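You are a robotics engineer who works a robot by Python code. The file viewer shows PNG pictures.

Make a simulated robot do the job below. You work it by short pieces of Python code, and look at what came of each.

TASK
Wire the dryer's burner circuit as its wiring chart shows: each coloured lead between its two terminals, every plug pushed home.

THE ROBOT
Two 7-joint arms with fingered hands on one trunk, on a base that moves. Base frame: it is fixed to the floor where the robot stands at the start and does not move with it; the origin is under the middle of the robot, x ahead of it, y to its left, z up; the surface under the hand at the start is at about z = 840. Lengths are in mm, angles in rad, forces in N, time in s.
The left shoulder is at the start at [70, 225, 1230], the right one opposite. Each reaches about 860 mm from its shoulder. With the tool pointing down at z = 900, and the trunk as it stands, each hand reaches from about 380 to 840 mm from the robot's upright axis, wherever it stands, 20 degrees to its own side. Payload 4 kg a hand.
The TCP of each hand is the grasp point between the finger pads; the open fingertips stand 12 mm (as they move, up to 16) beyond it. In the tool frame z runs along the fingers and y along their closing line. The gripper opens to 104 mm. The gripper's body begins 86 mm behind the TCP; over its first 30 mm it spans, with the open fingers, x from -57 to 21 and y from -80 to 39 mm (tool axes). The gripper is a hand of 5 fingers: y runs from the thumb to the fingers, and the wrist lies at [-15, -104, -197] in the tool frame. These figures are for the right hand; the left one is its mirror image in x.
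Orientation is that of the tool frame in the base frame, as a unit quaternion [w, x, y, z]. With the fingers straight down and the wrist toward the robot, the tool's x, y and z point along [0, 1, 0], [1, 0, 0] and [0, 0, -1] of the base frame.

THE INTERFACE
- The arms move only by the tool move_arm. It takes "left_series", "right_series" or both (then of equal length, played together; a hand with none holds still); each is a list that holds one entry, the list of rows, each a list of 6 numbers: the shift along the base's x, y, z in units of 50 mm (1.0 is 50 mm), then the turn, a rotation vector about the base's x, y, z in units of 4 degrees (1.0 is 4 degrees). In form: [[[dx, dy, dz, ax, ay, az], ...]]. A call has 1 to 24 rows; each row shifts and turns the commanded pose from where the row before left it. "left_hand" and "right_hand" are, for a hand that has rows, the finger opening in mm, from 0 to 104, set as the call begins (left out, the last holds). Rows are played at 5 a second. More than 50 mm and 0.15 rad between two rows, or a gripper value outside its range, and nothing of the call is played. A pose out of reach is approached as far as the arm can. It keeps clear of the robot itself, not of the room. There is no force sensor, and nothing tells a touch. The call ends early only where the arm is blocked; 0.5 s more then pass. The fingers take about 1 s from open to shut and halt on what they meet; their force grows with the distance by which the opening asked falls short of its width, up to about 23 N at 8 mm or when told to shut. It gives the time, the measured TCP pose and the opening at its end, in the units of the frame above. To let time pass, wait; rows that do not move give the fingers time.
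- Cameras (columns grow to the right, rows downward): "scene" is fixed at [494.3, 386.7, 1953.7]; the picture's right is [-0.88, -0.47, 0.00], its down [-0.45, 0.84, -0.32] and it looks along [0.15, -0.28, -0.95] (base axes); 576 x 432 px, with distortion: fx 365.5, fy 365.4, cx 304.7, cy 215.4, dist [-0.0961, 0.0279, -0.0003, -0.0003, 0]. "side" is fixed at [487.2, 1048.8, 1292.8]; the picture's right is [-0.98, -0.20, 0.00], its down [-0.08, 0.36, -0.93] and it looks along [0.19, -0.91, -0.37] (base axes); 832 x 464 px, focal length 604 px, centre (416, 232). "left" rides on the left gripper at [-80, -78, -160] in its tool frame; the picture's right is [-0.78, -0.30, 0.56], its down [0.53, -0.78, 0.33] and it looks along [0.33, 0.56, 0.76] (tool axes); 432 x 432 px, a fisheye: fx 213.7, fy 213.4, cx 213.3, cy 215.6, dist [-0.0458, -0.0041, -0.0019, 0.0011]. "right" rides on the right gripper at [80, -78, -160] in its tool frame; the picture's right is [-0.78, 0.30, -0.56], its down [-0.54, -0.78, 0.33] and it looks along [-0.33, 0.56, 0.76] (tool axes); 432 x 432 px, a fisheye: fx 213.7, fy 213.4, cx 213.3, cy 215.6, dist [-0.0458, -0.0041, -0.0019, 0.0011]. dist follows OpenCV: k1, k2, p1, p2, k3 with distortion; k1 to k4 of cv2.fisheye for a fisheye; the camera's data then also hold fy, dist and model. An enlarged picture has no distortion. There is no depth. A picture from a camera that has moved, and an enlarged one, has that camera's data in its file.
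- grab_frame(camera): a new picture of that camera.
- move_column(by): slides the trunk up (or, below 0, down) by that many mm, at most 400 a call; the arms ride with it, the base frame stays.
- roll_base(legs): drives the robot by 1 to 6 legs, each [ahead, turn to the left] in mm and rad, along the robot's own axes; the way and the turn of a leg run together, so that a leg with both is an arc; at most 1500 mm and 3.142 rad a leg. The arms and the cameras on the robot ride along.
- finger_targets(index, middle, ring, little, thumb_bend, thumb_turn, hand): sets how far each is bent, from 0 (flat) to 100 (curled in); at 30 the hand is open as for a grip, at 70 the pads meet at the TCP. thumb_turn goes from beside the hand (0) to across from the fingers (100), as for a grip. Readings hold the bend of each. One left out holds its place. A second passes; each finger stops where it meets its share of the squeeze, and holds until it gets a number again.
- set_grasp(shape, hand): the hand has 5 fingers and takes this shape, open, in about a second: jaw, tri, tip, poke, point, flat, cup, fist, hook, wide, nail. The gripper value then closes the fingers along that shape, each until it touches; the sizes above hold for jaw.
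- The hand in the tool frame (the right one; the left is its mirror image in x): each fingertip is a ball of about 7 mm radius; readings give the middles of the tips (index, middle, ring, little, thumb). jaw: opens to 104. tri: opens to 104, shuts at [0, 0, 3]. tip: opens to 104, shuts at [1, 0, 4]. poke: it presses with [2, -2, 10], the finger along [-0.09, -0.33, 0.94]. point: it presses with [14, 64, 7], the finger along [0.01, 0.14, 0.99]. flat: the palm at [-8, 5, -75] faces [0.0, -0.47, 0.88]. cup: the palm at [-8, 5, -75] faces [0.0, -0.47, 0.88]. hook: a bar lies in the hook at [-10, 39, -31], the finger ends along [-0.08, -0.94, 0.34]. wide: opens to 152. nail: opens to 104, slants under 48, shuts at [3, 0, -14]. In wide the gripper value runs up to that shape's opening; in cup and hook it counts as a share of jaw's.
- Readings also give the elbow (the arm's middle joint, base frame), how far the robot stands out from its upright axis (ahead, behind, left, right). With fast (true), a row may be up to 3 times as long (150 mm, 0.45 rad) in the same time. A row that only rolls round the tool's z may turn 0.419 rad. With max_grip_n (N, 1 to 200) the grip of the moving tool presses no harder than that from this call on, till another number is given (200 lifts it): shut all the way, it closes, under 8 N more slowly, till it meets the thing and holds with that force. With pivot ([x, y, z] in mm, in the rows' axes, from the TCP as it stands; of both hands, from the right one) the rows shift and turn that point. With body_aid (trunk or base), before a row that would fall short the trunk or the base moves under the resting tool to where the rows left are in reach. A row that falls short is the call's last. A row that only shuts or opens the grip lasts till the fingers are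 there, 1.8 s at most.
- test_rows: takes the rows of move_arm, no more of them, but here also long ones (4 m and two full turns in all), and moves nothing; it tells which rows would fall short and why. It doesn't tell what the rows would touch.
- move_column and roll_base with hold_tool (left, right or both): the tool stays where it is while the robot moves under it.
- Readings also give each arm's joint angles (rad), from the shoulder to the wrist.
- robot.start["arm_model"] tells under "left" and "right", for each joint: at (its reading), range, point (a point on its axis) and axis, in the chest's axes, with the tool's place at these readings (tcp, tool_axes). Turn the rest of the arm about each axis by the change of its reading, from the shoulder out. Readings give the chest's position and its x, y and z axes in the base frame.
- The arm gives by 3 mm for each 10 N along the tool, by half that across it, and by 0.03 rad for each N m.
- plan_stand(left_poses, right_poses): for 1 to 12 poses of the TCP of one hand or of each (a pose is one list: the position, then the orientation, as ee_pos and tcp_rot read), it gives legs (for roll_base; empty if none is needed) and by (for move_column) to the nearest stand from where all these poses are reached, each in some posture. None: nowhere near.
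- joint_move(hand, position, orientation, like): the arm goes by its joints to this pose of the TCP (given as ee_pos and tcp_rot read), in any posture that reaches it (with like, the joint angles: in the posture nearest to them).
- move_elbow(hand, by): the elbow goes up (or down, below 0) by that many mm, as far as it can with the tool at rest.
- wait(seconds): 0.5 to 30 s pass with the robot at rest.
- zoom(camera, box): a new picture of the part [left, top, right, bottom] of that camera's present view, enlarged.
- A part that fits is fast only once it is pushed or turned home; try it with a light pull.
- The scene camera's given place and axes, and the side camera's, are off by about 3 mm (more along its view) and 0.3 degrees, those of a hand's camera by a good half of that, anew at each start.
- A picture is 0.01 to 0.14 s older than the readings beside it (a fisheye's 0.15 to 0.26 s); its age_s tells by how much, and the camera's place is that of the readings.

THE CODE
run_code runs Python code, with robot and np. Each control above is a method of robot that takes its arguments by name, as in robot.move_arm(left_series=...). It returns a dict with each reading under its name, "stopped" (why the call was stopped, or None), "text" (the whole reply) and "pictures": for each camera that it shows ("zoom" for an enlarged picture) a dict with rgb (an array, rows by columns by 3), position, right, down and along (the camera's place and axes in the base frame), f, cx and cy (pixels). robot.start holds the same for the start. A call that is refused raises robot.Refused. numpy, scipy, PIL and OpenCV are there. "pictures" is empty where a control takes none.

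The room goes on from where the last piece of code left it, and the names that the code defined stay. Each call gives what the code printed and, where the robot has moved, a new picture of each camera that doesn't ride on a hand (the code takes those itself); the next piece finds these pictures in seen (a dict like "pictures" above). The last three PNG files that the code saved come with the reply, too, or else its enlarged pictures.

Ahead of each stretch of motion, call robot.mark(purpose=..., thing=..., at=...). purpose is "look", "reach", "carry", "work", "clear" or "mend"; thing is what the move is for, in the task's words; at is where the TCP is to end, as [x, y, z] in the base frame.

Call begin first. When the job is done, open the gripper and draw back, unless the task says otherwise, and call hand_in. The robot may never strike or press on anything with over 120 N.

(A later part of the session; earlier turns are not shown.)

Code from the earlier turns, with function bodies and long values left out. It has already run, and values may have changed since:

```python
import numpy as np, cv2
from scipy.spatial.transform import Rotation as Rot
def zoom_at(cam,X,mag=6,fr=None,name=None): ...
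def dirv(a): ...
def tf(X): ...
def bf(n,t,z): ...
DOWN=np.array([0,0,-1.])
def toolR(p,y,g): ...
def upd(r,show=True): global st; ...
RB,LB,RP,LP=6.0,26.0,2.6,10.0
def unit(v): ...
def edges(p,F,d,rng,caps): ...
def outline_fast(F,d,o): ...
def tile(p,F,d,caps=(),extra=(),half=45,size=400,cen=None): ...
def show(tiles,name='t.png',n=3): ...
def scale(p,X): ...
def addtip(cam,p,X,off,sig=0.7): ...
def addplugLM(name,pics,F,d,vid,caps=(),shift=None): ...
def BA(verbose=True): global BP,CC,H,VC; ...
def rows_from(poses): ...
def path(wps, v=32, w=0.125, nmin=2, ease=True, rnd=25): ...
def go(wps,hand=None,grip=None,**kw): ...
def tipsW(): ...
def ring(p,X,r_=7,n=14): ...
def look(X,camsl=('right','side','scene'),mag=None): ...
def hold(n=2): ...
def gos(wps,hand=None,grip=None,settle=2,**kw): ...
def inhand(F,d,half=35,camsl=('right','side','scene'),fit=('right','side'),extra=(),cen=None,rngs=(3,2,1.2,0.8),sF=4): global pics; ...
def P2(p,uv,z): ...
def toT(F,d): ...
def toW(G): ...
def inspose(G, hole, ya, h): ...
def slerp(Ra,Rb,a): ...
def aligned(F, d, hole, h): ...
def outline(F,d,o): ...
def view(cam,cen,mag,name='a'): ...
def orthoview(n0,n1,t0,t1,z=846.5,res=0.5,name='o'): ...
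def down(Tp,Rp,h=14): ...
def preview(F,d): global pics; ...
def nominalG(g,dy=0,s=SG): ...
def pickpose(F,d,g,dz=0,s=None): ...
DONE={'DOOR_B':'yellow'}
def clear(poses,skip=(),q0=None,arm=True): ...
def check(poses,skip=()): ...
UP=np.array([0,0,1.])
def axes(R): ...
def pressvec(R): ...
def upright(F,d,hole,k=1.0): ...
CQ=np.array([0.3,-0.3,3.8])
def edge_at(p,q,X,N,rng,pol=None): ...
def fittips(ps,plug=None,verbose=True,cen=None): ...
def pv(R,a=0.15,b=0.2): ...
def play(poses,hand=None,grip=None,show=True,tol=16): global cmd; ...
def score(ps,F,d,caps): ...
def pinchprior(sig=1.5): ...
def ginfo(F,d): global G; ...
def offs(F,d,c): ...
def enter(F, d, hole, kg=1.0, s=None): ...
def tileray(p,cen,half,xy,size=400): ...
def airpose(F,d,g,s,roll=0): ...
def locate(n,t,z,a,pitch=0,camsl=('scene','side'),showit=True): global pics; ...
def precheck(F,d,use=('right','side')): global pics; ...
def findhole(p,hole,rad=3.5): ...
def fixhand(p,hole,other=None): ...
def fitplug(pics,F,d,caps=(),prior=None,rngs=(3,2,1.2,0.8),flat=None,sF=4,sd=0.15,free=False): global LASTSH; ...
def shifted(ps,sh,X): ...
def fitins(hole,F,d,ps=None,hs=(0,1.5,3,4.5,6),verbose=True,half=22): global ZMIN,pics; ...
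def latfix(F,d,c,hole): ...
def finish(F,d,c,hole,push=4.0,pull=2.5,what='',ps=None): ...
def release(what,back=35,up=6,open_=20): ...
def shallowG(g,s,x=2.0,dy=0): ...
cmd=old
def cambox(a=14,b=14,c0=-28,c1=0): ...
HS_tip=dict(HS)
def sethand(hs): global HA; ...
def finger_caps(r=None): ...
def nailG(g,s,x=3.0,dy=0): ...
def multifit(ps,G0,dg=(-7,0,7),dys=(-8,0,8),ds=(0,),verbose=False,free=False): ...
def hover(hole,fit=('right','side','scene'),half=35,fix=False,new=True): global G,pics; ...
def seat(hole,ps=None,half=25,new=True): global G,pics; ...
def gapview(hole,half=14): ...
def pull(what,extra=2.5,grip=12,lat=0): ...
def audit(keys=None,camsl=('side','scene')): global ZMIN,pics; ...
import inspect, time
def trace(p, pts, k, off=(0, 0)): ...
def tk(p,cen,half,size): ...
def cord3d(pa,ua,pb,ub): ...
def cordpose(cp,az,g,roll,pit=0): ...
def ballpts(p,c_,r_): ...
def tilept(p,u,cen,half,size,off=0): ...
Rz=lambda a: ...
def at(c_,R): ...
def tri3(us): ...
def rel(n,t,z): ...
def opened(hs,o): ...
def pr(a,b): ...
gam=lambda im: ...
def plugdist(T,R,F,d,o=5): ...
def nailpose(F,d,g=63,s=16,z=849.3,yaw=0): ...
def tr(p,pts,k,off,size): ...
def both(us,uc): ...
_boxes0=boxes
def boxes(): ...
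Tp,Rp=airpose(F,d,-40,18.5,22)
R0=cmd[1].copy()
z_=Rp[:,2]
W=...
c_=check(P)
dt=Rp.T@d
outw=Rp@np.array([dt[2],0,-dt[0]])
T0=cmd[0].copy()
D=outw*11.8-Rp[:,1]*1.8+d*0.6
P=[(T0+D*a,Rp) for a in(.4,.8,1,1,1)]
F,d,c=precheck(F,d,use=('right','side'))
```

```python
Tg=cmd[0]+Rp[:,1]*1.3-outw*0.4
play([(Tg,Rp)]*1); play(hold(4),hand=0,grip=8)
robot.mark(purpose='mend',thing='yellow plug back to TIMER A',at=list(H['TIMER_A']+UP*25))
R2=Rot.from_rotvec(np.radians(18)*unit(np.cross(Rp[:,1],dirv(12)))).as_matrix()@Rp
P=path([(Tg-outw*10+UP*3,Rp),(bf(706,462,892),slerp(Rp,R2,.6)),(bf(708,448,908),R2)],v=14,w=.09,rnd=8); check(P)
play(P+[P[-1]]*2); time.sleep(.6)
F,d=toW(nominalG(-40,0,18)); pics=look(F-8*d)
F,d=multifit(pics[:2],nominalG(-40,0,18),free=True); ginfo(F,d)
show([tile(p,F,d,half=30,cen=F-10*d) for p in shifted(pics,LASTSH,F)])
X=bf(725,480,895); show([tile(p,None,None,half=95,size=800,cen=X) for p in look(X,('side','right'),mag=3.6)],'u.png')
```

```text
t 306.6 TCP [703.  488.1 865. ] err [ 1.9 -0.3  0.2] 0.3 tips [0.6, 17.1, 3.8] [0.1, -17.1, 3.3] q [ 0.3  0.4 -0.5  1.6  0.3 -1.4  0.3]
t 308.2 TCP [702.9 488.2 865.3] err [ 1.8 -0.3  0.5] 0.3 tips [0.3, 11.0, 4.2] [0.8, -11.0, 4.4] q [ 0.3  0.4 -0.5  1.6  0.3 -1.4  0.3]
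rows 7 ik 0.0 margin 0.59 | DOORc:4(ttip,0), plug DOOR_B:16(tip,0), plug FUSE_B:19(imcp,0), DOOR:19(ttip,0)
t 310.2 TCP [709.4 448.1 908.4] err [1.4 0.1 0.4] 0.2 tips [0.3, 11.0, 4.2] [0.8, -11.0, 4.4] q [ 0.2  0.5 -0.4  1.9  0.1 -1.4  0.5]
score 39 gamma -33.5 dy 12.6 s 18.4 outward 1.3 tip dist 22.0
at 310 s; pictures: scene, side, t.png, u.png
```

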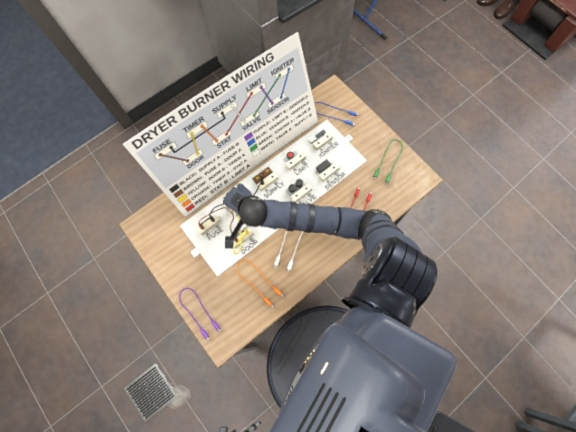

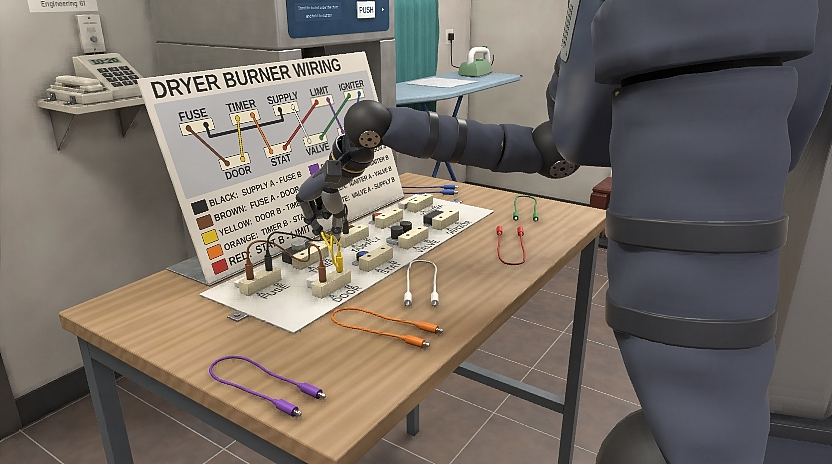

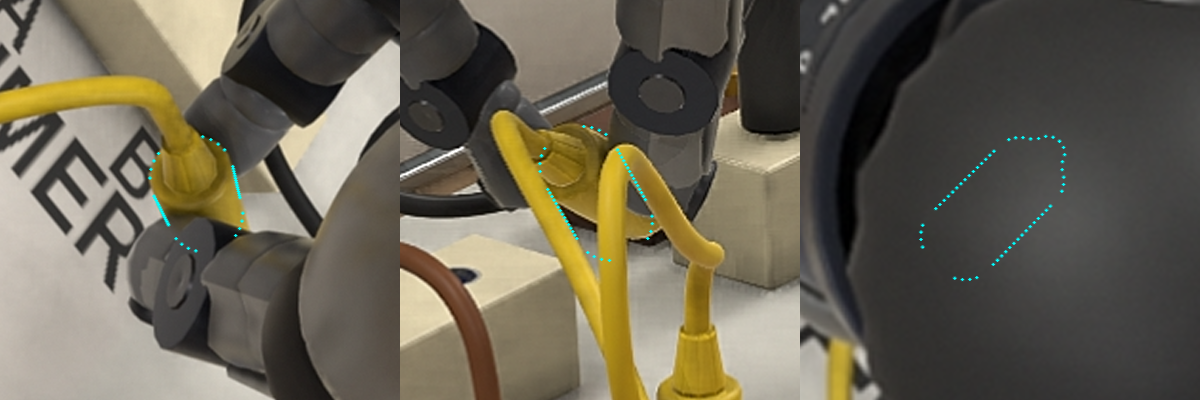

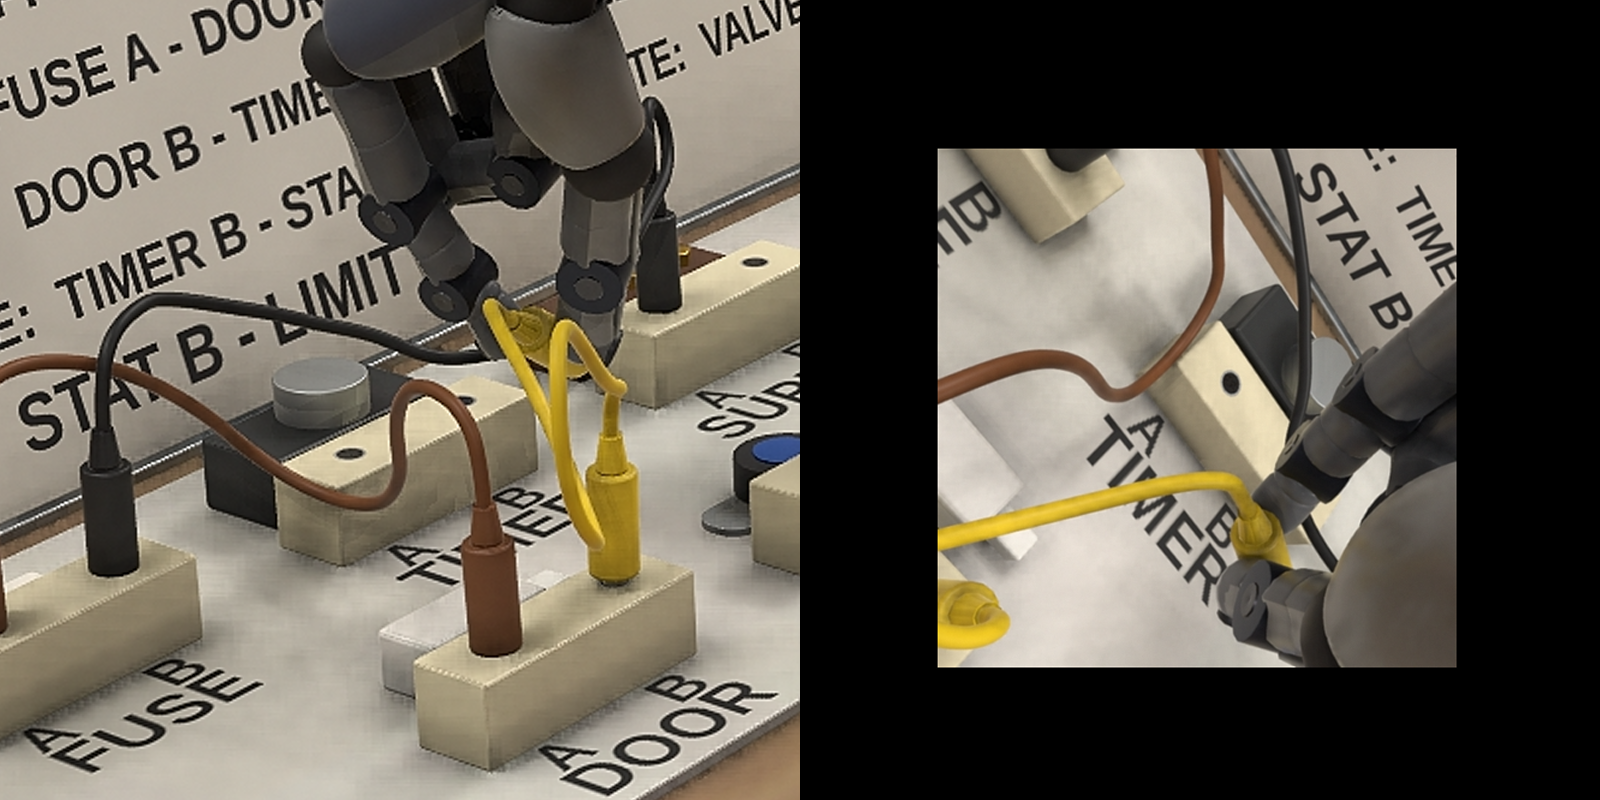

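```python
hole=H['TIMER_A']; G=nominalG(-39,4,18.4); Th,Rh=inspose(G,hole,15,11); R0=cmd[1].copy(); print(tf(Th))
W=[(bf(718,455,914),slerp(R0,Rh,.6)),(bf(735,466,912),Rh),(Th,Rh)]
P=path(W,v=14,w=.11,rnd=10); c_=check(P); assert c_>3
robot.mark(purpose='carry',thing='yellow plug to TIMER A',at=list(Th))
play(P+[P[-1]]*2); time.sleep(.6)
F,d=hover(hole,fit=('right','side','scene'))
```

```text
[759.91 462.54 909.48]
rows 12 ik 0.0 margin 0.63 | TIMERc:26(itip,11), TIMER:31(itip,11), plug DOOR_B:37(tip,0), chart:45(lmcp,11)
t 313.1 TCP [761.8 462.3 909.3] err [ 1.9 -0.3 -0.2] 0.2 tips [0.3, 11.0, 4.2] [0.8, -11.0, 4.4] q [ 0.2  0.5 -0.   1.4  1.1 -1.   0.1]
score 61 gamma -43.3 dy 0.6 s 17.1 outward -0.4 tip dist 22.0
tip-hole [ 0.2 -2.6 12.1] tilt [2.2 4.8]
at 313 s; pictures: scene, side, t.png
```

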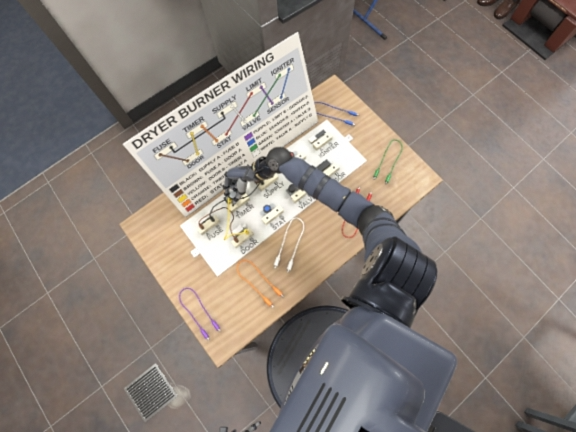

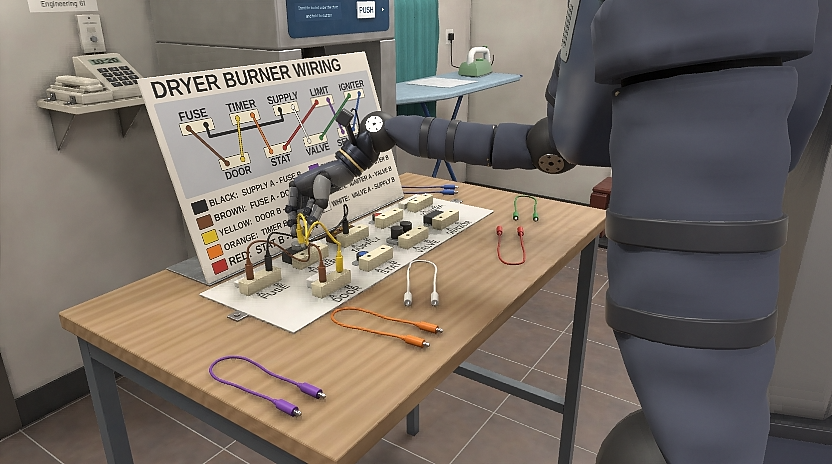

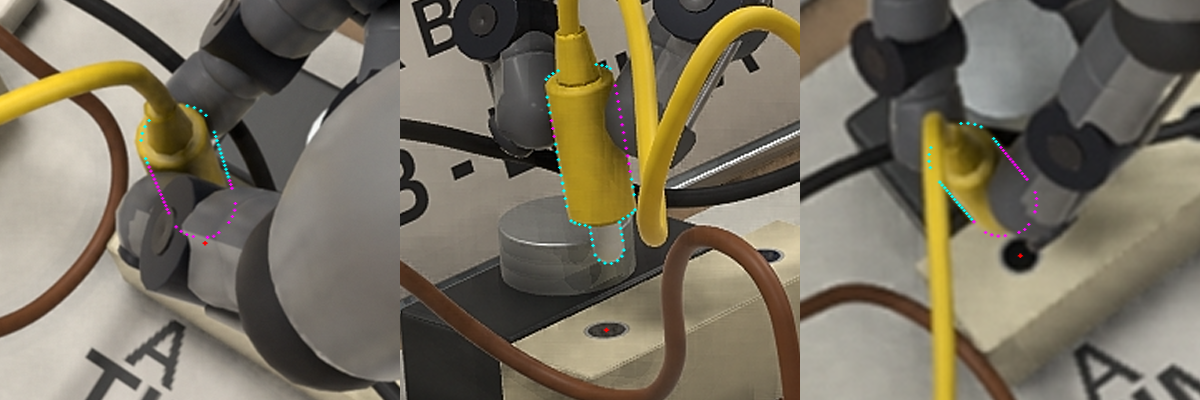

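```python
P,Tc,Ra=enter(F,d,hole,kg=1.0); P2_=P+[(Tc-UP*1.5,Ra),(Tc-UP*2.5,Ra),(Tc-UP*2.5,Ra)]; check(P2_,skip=['TIMER'])
robot.mark(purpose='work',thing='push the yellow plug into TIMER A',at=list(Tc-UP*10))
play(P2_,hand=0,grip=9)
F,d,c=seat(hole,ps=('side','scene'))
```

```text
rows 11 ik 0.0 margin 0.97 | TIMERc:11(itip,9), plug SUPPLY_A:25(p3,9), chart:40(lmcp,9), table:41(lpip,9)
t 315.5 TCP [760.8 462.  893.1] err [ 2.3 -0.6  3.3] 0.2 tips [0.3, 11.0, 4.2] [1.6, -10.9, 4.0] q [ 0.1  0.5  0.   1.4  1.3 -0.9 -0.1]
front-hole [0.34 0.14 5.77] tilt(n,t) [3.4 1.7] sh [0. 0.] scores [(38, 5.8), (38, 5.8), (25, 3.2), (24, 3.6)]
gamma -44.0 dy -3.2 s 17.7 outward 0.2 tip dist 21.9
at 316 s; pictures: scene, side, t.png
```

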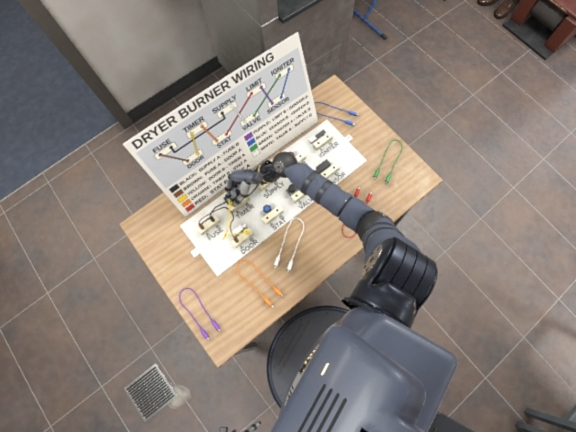

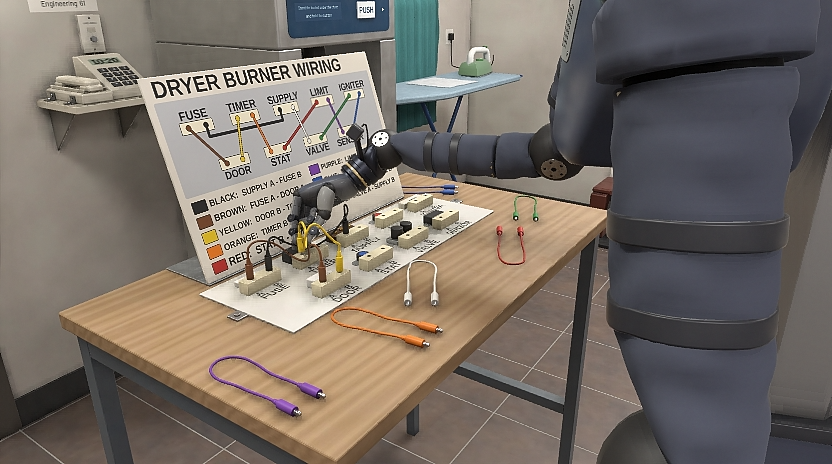

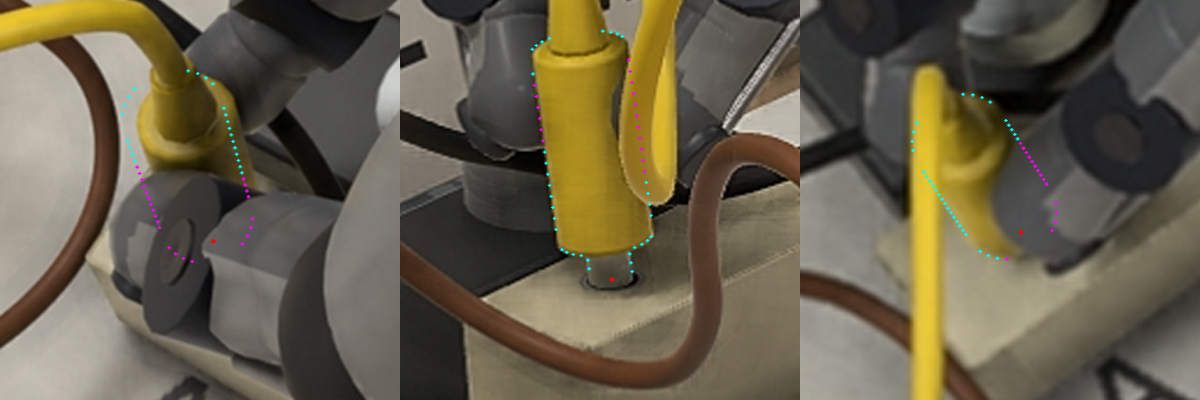

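```python
lf=latfix(F,d,c,hole); print(tf(lf)); T1=cmd[0]+lf*.9; Ra=cmd[1]
play([(T1-lf*.3-UP*.5,Ra),(T1-UP*2,Ra),(T1-UP*4,Ra),(T1-UP*6,Ra),(T1-UP*7.5,Ra),(T1-UP*7.5,Ra),(T1-UP*7.5,Ra)],hand=0,grip=15)
F,d,c=seat(hole,ps=('side','scene'))
```

```text
[-1.38 -0.67  0.  ]
t 317.0 TCP [759.6 462.5 887.6] err [2.3 0.5 5.3] 0.3 tips [1.3, 10.8, 4.4] [2.0, -10.0, 3.6] q [ 0.1  0.5  0.   1.3  1.3 -0.9 -0.1]
front-hole [0.08 0.07 1.33] tilt(n,t) [2.  3.1] sh [0. 0.] scores [(34, 1.3), (34, 1.3), (33, 1.3), (33, 1.4)]
gamma -45.7 dy -2.5 s 17.2 outward -0.5 tip dist 20.8
at 317 s; pictures: scene, side, t.png
```

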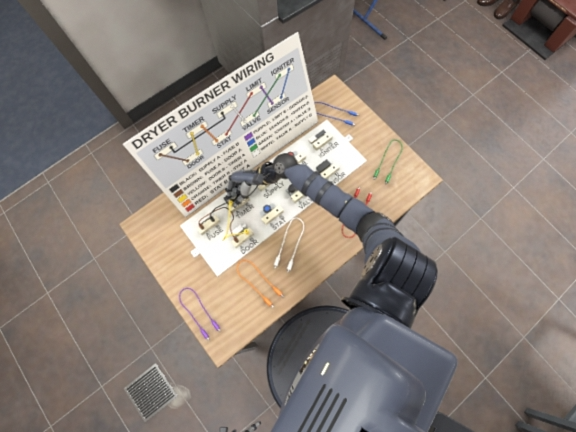

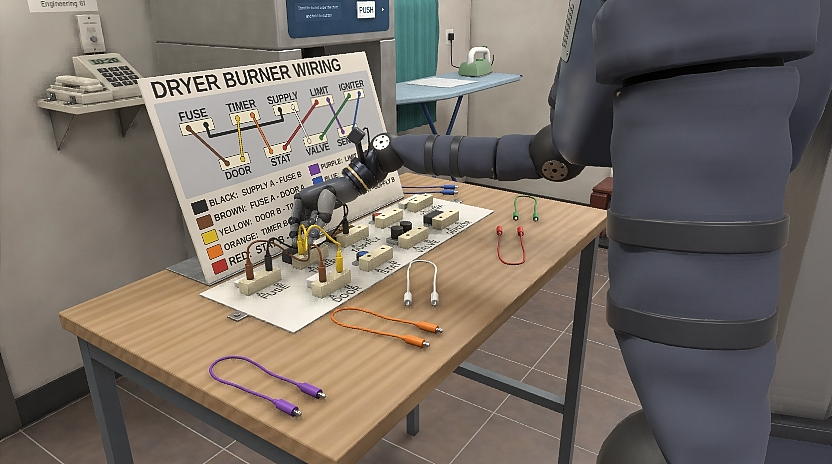

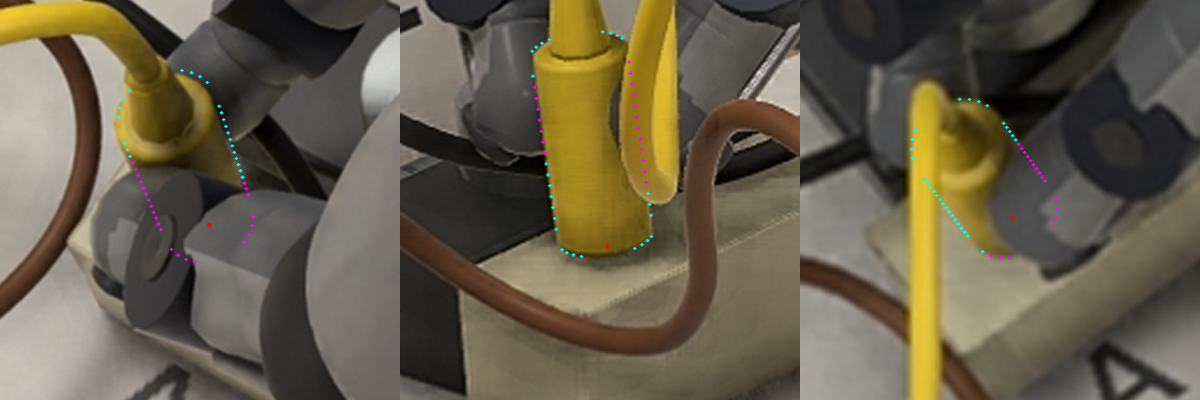

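```python
lf=latfix(F,d,c,hole)*.5; T1=cmd[0]+lf; Ra=cmd[1]
play([(T1-UP*z,Ra) for z in(1.2,2.6,3.7,3.7,3.7)],hand=0,grip=17)
F,d,c=seat(hole,ps=('side','scene'))
if F[2]-hole[2]<0.2:
    pull('yellow plug in TIMER A',extra=0.8,grip=12); F,d,c=seat(hole,ps=('side','scene'))
X=bf(715,460,900); show([tile(p,None,None,half=105,size=800,cen=X) for p in look(X,('side','scene'),mag=4.5)],'u.png')
```

```text
t 318.1 TCP [759.9 459.5 885. ] err [ 2.9 -2.   6.4] 0.3 tips [3.5, 11.0, 5.2] [2.7, -9.1, 3.1] q [ 0.1  0.5  0.   1.3  1.3 -0.9 -0.1]
front-hole [ 0.01  0.04 -0.32] tilt(n,t) [1.3 1.5] sh [0. 0.] scores [(37, -0.3), (36, -0.3), (36, -0.3), (24, 1.5)]
gamma -44.4 dy -1.2 s 17.1 outward 0.9 tip dist 20.1
t 319.5 TCP [760.  461.8 886.6] err [3.1 0.3 0. ] 0.2 tips [1.1, 10.9, 5.0] [-1.0, -10.8, 2.7] q [ 0.1  0.5  0.   1.4  1.3 -0.9 -0.1]
front-hole [-0.02 -0.01 -0.26] tilt(n,t) [-0.5  1.1] sh [0. 0.] scores [(41, -0.3), (41, -0.3), (41, -0.2), (40, -0.2)]
gamma -44.3 dy 1.0 s 16.7 outward 1.1 tip dist 21.7
at 320 s; pictures: scene, side, t.png, u.png
```

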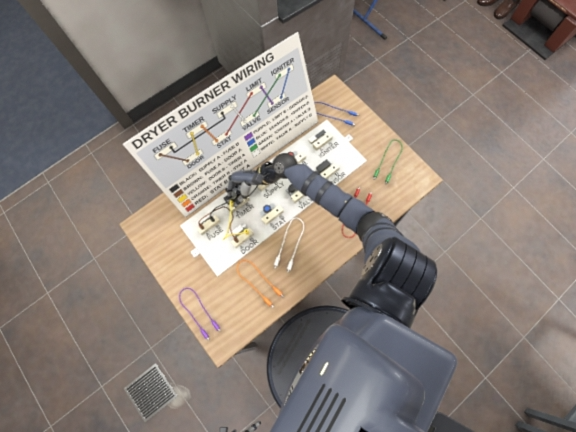

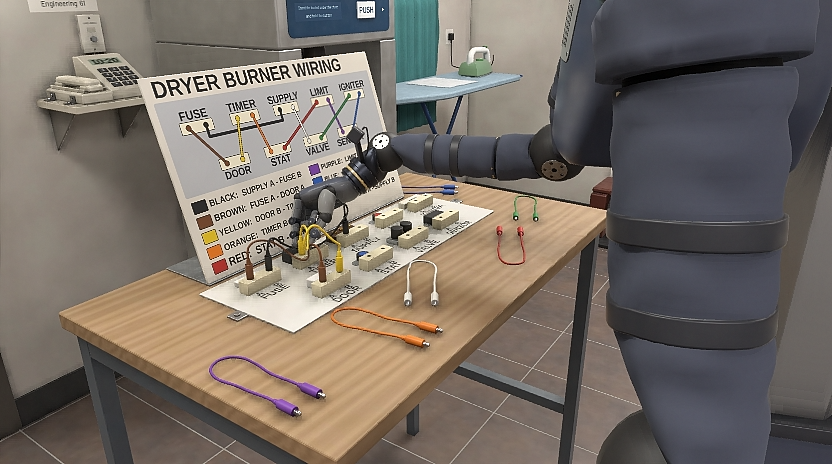

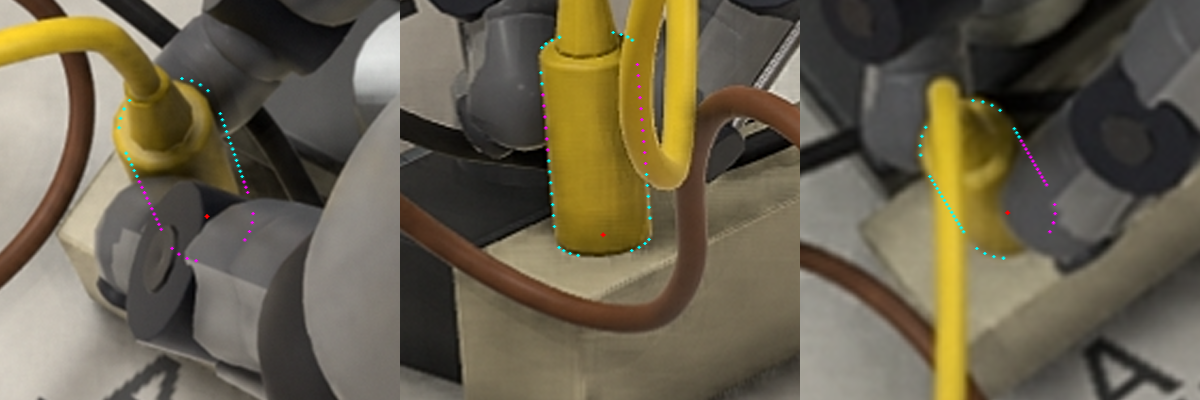

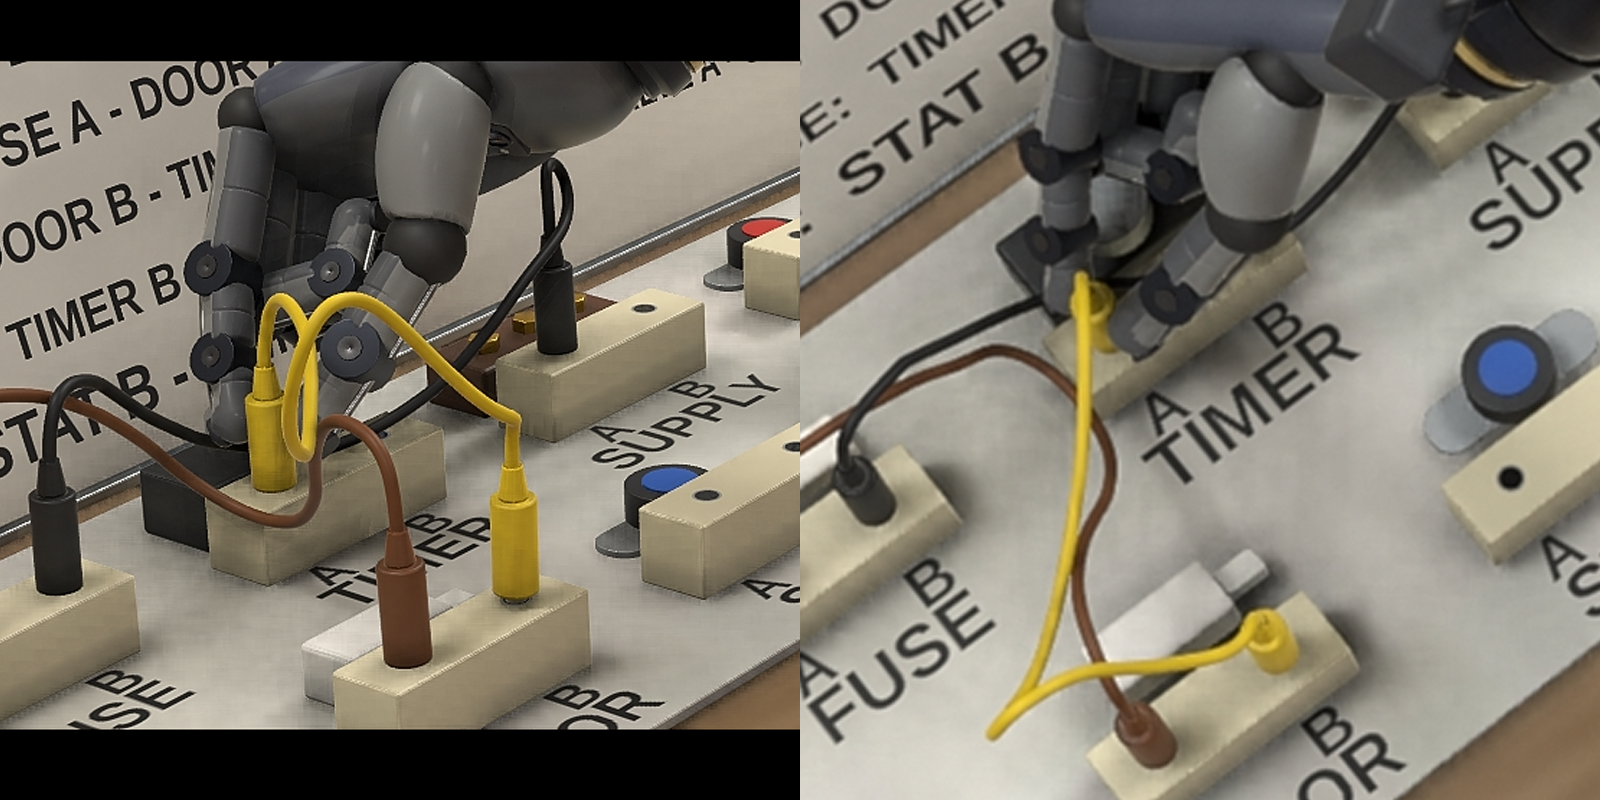

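```python
DONE['TIMER_A']=1; R0=cmd[1].copy()
Tr=release('yellow plug in TIMER A',back=42,up=4,open_=21)
P=path([(Tr,R0)],v=20); play(P+[P[-1]]); time.sleep(.4)
audit(['TIMER_A','SUPPLY_A','FUSE_B','DOOR_B'])
X=bf(730,420,900); show([tile(p,None,None,half=105,size=800,cen=X) for p in look(X,('side','scene'),mag=4.5)],'u.png')
p=zoom_at('side',H['SUPPLY_A']+UP*10); p2=zoom_at('side',H['FUSE_B']+UP*10)
show([gam(tile(p,None,None,half=14,size=500,cen=H['SUPPLY_A']+UP*6)),gam(tile(p2,None,None,half=14,size=500,cen=H['FUSE_B']+UP*6))],'v.png')
```

```text
t 320.4 TCP [761.3 462.1 887.2] err [2.5 0.4 0.6] 0.3 tips [0.1, 17.6, 3.3] [0.2, -18.5, 2.2] q [ 0.1  0.5  0.   1.3  1.3 -0.9 -0.1]
t 321.7 TCP [771.  433.1 921.6] err [ 4.4 -1.   0.3] 0.2 tips [0.1, 17.6, 3.3] [-0.4, -17.9, 3.1] q [ 0.1  0.6  0.1  1.4  1.3 -1.  -0. ]
TIMER_A front-hole [ 0.03 -0.05 -0.26] tilt(n,t) [-0.6  0.6] sh [0. 0.] scores [(48, -0.3), (48, -0.3)]
SUPPLY_A front-hole [ 0.14 -0.18  0.08] tilt(n,t) [ 2.5 -0.6] sh [0. 0.] scores [(54, 0.1), (54, 0.2)]
FUSE_B front-hole [ 0.05 -0.13 -0.4 ] tilt(n,t) [-0.2 -0.9] sh [0. 0.] scores [(80, -0.4), (79, -0.4)]
DOOR_B front-hole [-0.21  0.03  2.99] tilt(n,t) [-3.   1.2] sh [0. 0.] scores [(76, 3.0), (76, 3.0)]
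at 322 s; pictures: scene, side, t.png, u.png, v.png
```

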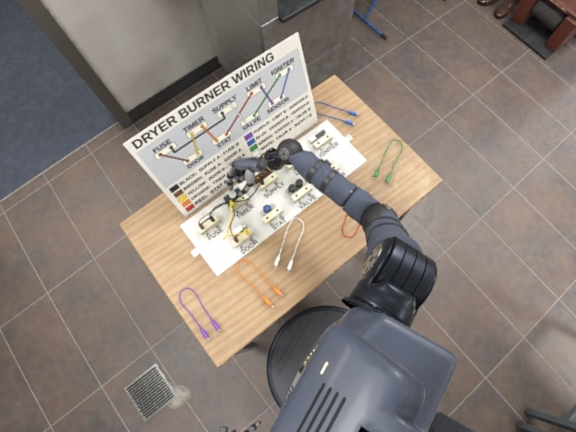

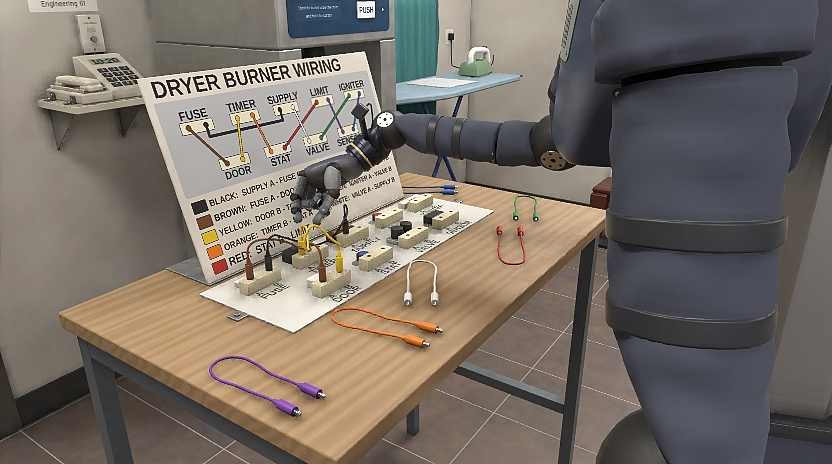

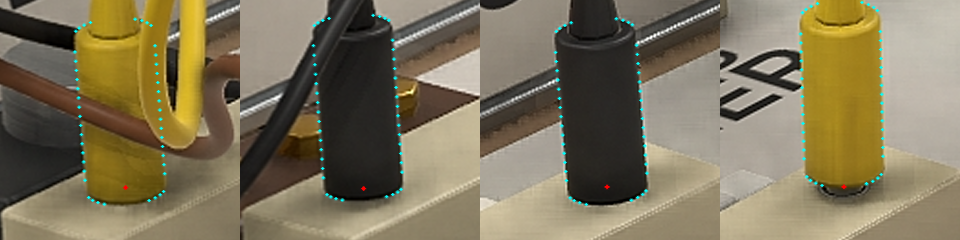

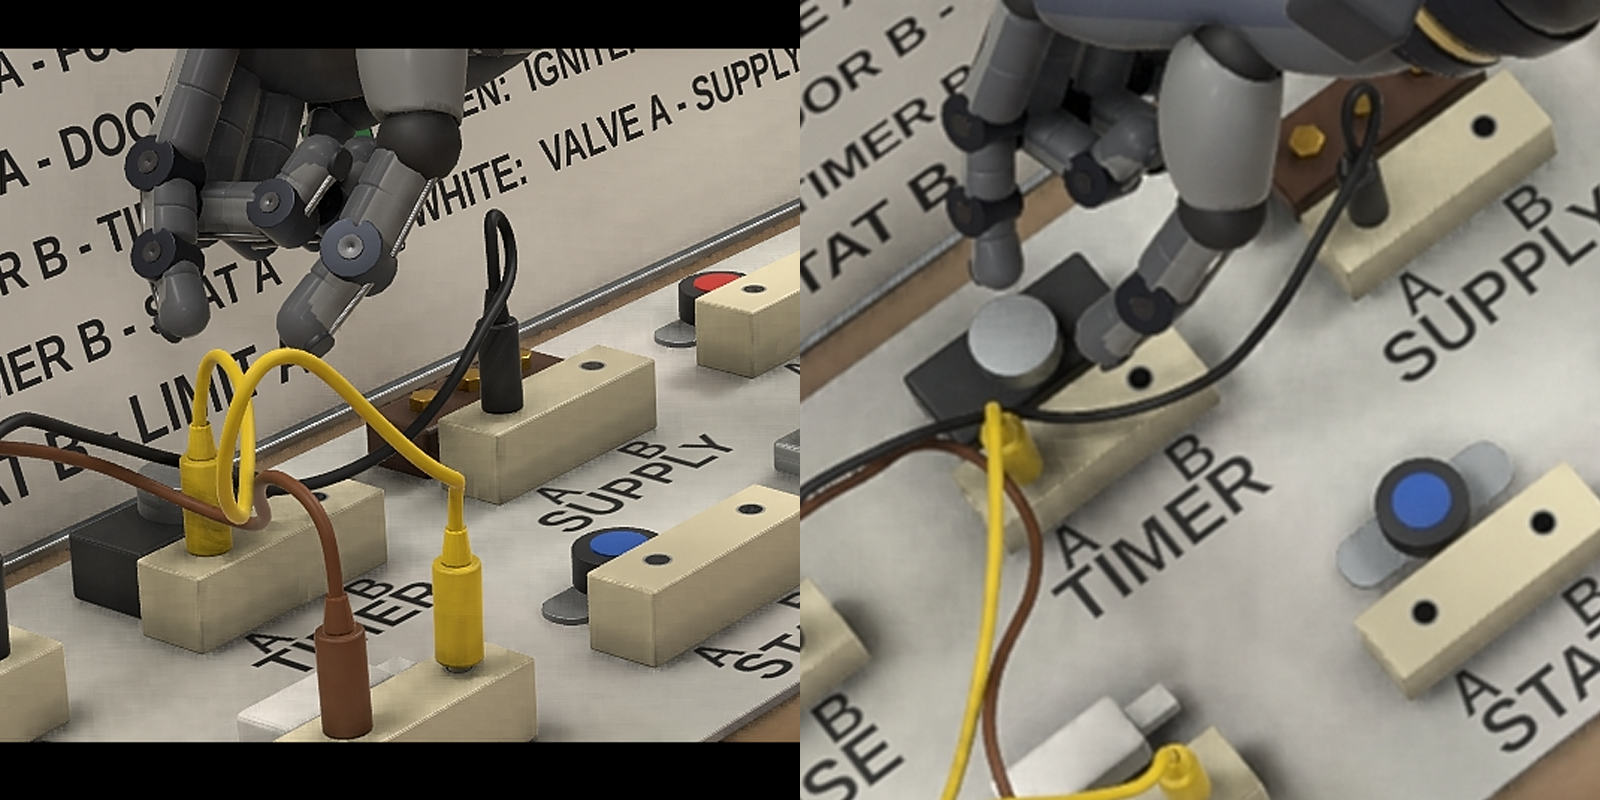

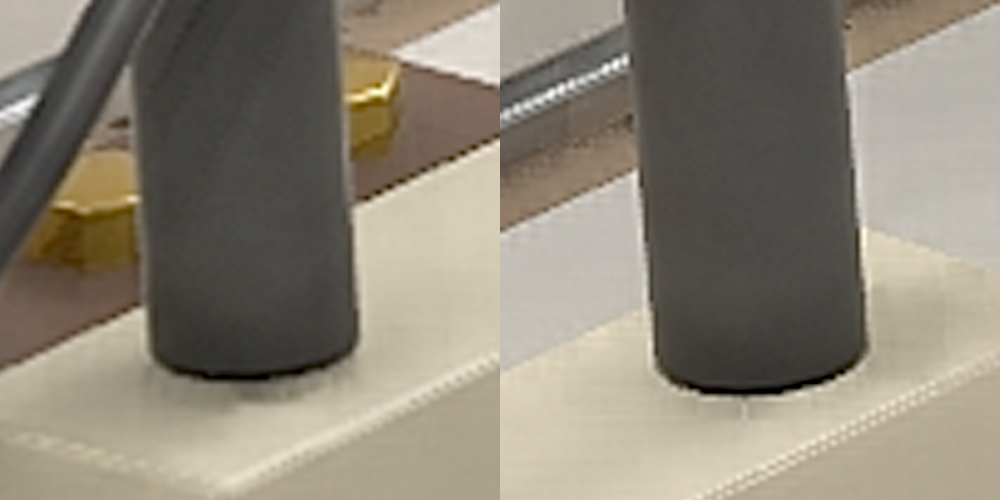

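```python
def standing(key):
    global pics
    pics=[zoom_at(c_,H[key]+UP*12) for c_ in('side','scene')]; return fitins(H[key],None,DOWN,ps=pics,hs=(0,1.3,3),verbose=False)
def standpose(F,d,ya,g,s):
    R=toolR(d,dirv(ya),g); return F-s*d-R@CQ,R
def tipcheck(F,d,use=('right','side','scene')):
    global pics
    pics=look(F-14*d); c=fittips([p for p in pics if p['cam'] in use],(F,d)); offs(F,d,c); return c
key='SUPPLY_A'; hole=H[key]; F,d=standing(key); Tp,Rp=standpose(F,DOWN,18,-38,18.5); bias=-dirv(0)*2.5
sethand(opened(HS_tip,6))
P=path([(bf(768,395,950),slerp(cmd[1],Rp,.5)),(Tp+bf(4,-12,55),Rp),(Tp+bf(2,-6,18)+bias,Rp),(Tp+bias,Rp)],v=22,rnd=14); c_=check(P,skip=['plug '+key]); sethand(HS_tip); assert c_>3
robot.mark(purpose='mend',thing='black plug standing proud in SUPPLY A',at=list(Tp))
play(P+[P[-1]]*2); time.sleep(.6); c=tipcheck(F,d)
```

```text
front-hole [ 0.14 -0.19  0.09] tilt(n,t) [ 2.3 -0.5] sh [0. 0.] scores [(55, 0.1), (55, 0.1), (51, 0.1)]
rows 10 ik 0.0 margin 0.98 | SUPPLY:12(itip,9), SUPPLYc:14(itip,9), plug TIMER_A:32(itip,0), chart:41(lmcp,9)
t 324.2 TCP [756.8 343.2 888.3] err [-0.3 -1.3 -0.5] 0.2 tips [0.1, 17.6, 3.3] [-0.4, -17.9, 3.1] q [ 0.1  0.6  0.2  1.3  1.4 -1.1 -0.3]
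tip shift [-1.  -0.6  1.2] [-0.4 -0.1] edges 57
outward 0.9 y 4.7 s 19.3
at 324 s; pictures: scene, side, t.png
```

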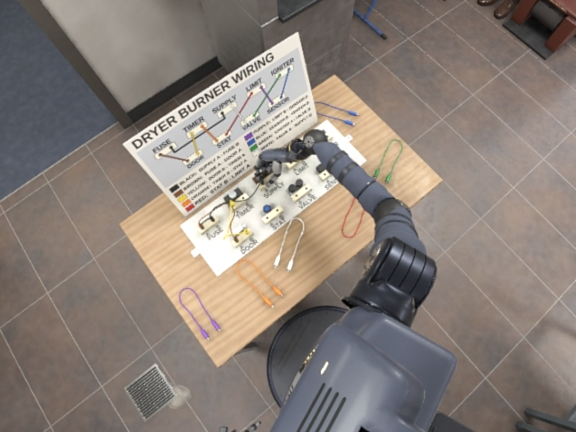

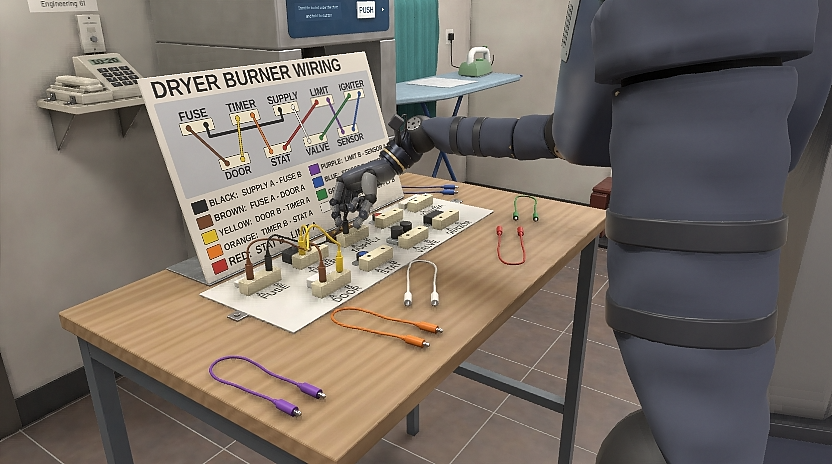

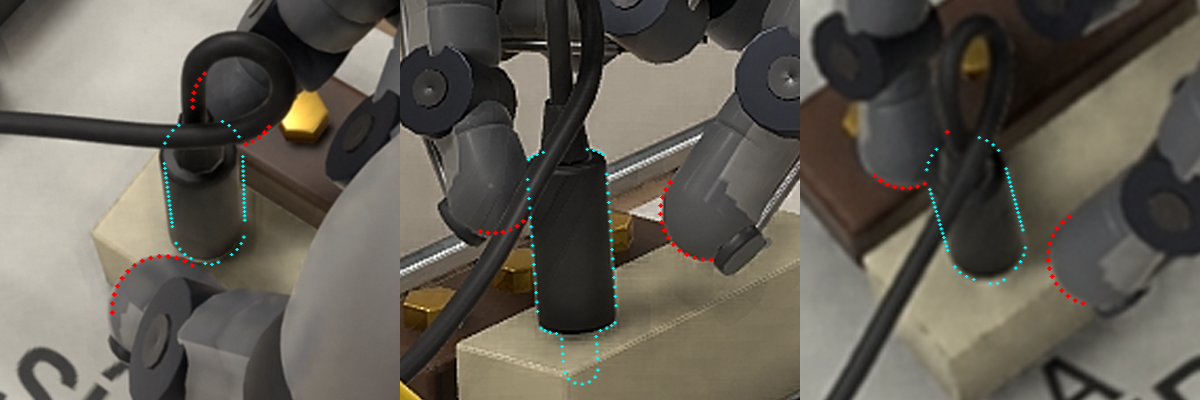

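```python
def centre_close(F,d,c,hole,grip=15,k=1.0):
    # bring the tips' middle on the plug's axis, close, and give the place that stands the plug upright
    s=(F-c)@d; o=F-s*d-c; T1=cmd[0]+o*k; Ra=cmd[1]
    play([(T1,Ra)]*1,show=False); play([(T1,Ra)]*3,hand=0,grip=grip); up=-(F-s*d-hole); up[2]=0
    return T1+up,Ra
T1,Ra=centre_close(F,d,c,hole,k=.9)
robot.mark(purpose='work',thing='press the black plug home in SUPPLY A',at=list(T1-UP*7))
play([(T1-UP*z,Ra) for z in(2,4.5,6.5,7,7)],hand=0,grip=17)
F,d,c=seat(hole,ps=('side','scene'))
```

```text
t 326.7 TCP [761.9 343.7 887.2] err [ 1.1 -2.9 -1.4] 0.3 tips [4.6, 9.4, 4.3] [-0.2, -12.3, 2.3] q [ 0.1  0.6  0.2  1.2  1.4 -1.1 -0.3]
t 328.0 TCP [763.1 345.1 886.2] err [ 3.1 -1.9  4.6] 0.6 tips [1.0, 8.9, 3.6] [1.7, -12.2, 2.8] q [ 0.1  0.6  0.2  1.2  1.4 -1.1 -0.3]
front-hole [ 0.22 -0.04  0.05] tilt(n,t) [2.7 3.4] sh [0. 0.] scores [(32, 0.1), (31, 0.0), (31, 0.0), (31, 0.1)]
gamma -40.6 dy -4.0 s 17.2 outward 0.8 tip dist 21.1
at 328 s; pictures: scene, side, t.png
```

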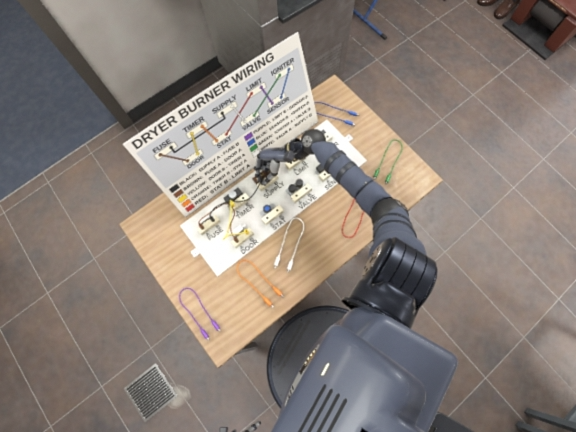

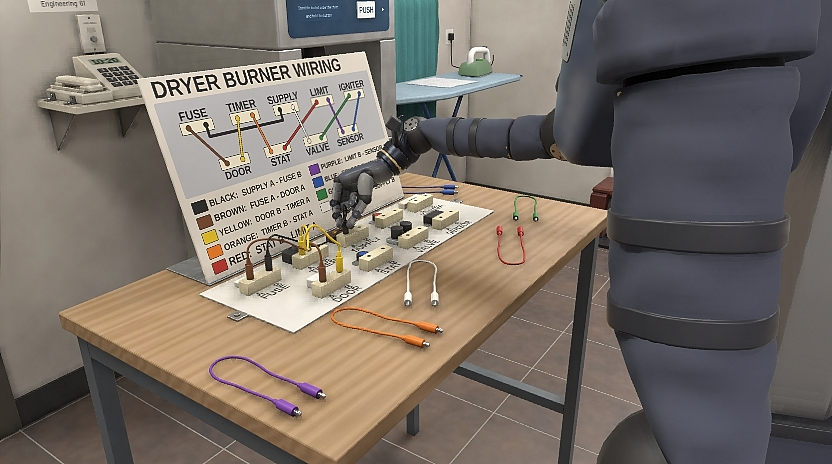

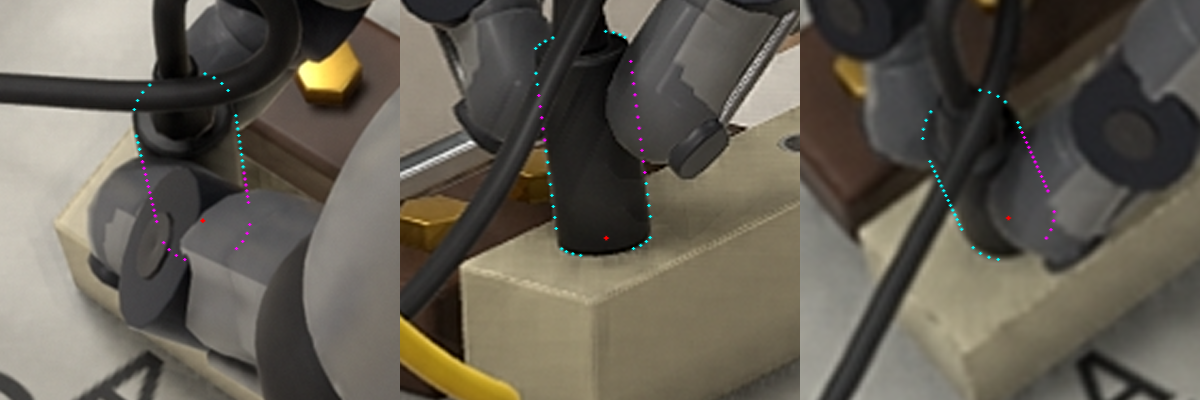

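```python
lf=latfix(F,d,c,hole); print(tf(lf)); T1=cmd[0]+lf*1.7; Ra=cmd[1]
play([(T1-lf*.6,Ra),(T1-UP*1,Ra),(T1-UP*2,Ra),(T1-UP*2,Ra),(T1-UP*2,Ra)])
F,d,c=seat(hole,ps=('side','scene'))
```

```text
[-1.03 -0.96  0.  ]
t 329.1 TCP [761.5 345.2 886.6] err [ 3.4 -0.2  7. ] 0.6 tips [1.0, 8.9, 3.6] [1.7, -12.2, 2.8] q [ 0.1  0.6  0.2  1.2  1.4 -1.1 -0.3]
front-hole [ 0.1  -0.12 -0.31] tilt(n,t) [0.1 0.1] sh [0. 0.] scores [(28, -0.3), (27, -0.3), (26, -0.2), (18, 1.8)]
gamma -38.2 dy -0.6 s 17.9 outward -0.4 tip dist 21.1
at 329 s; pictures: scene, side, t.png
```

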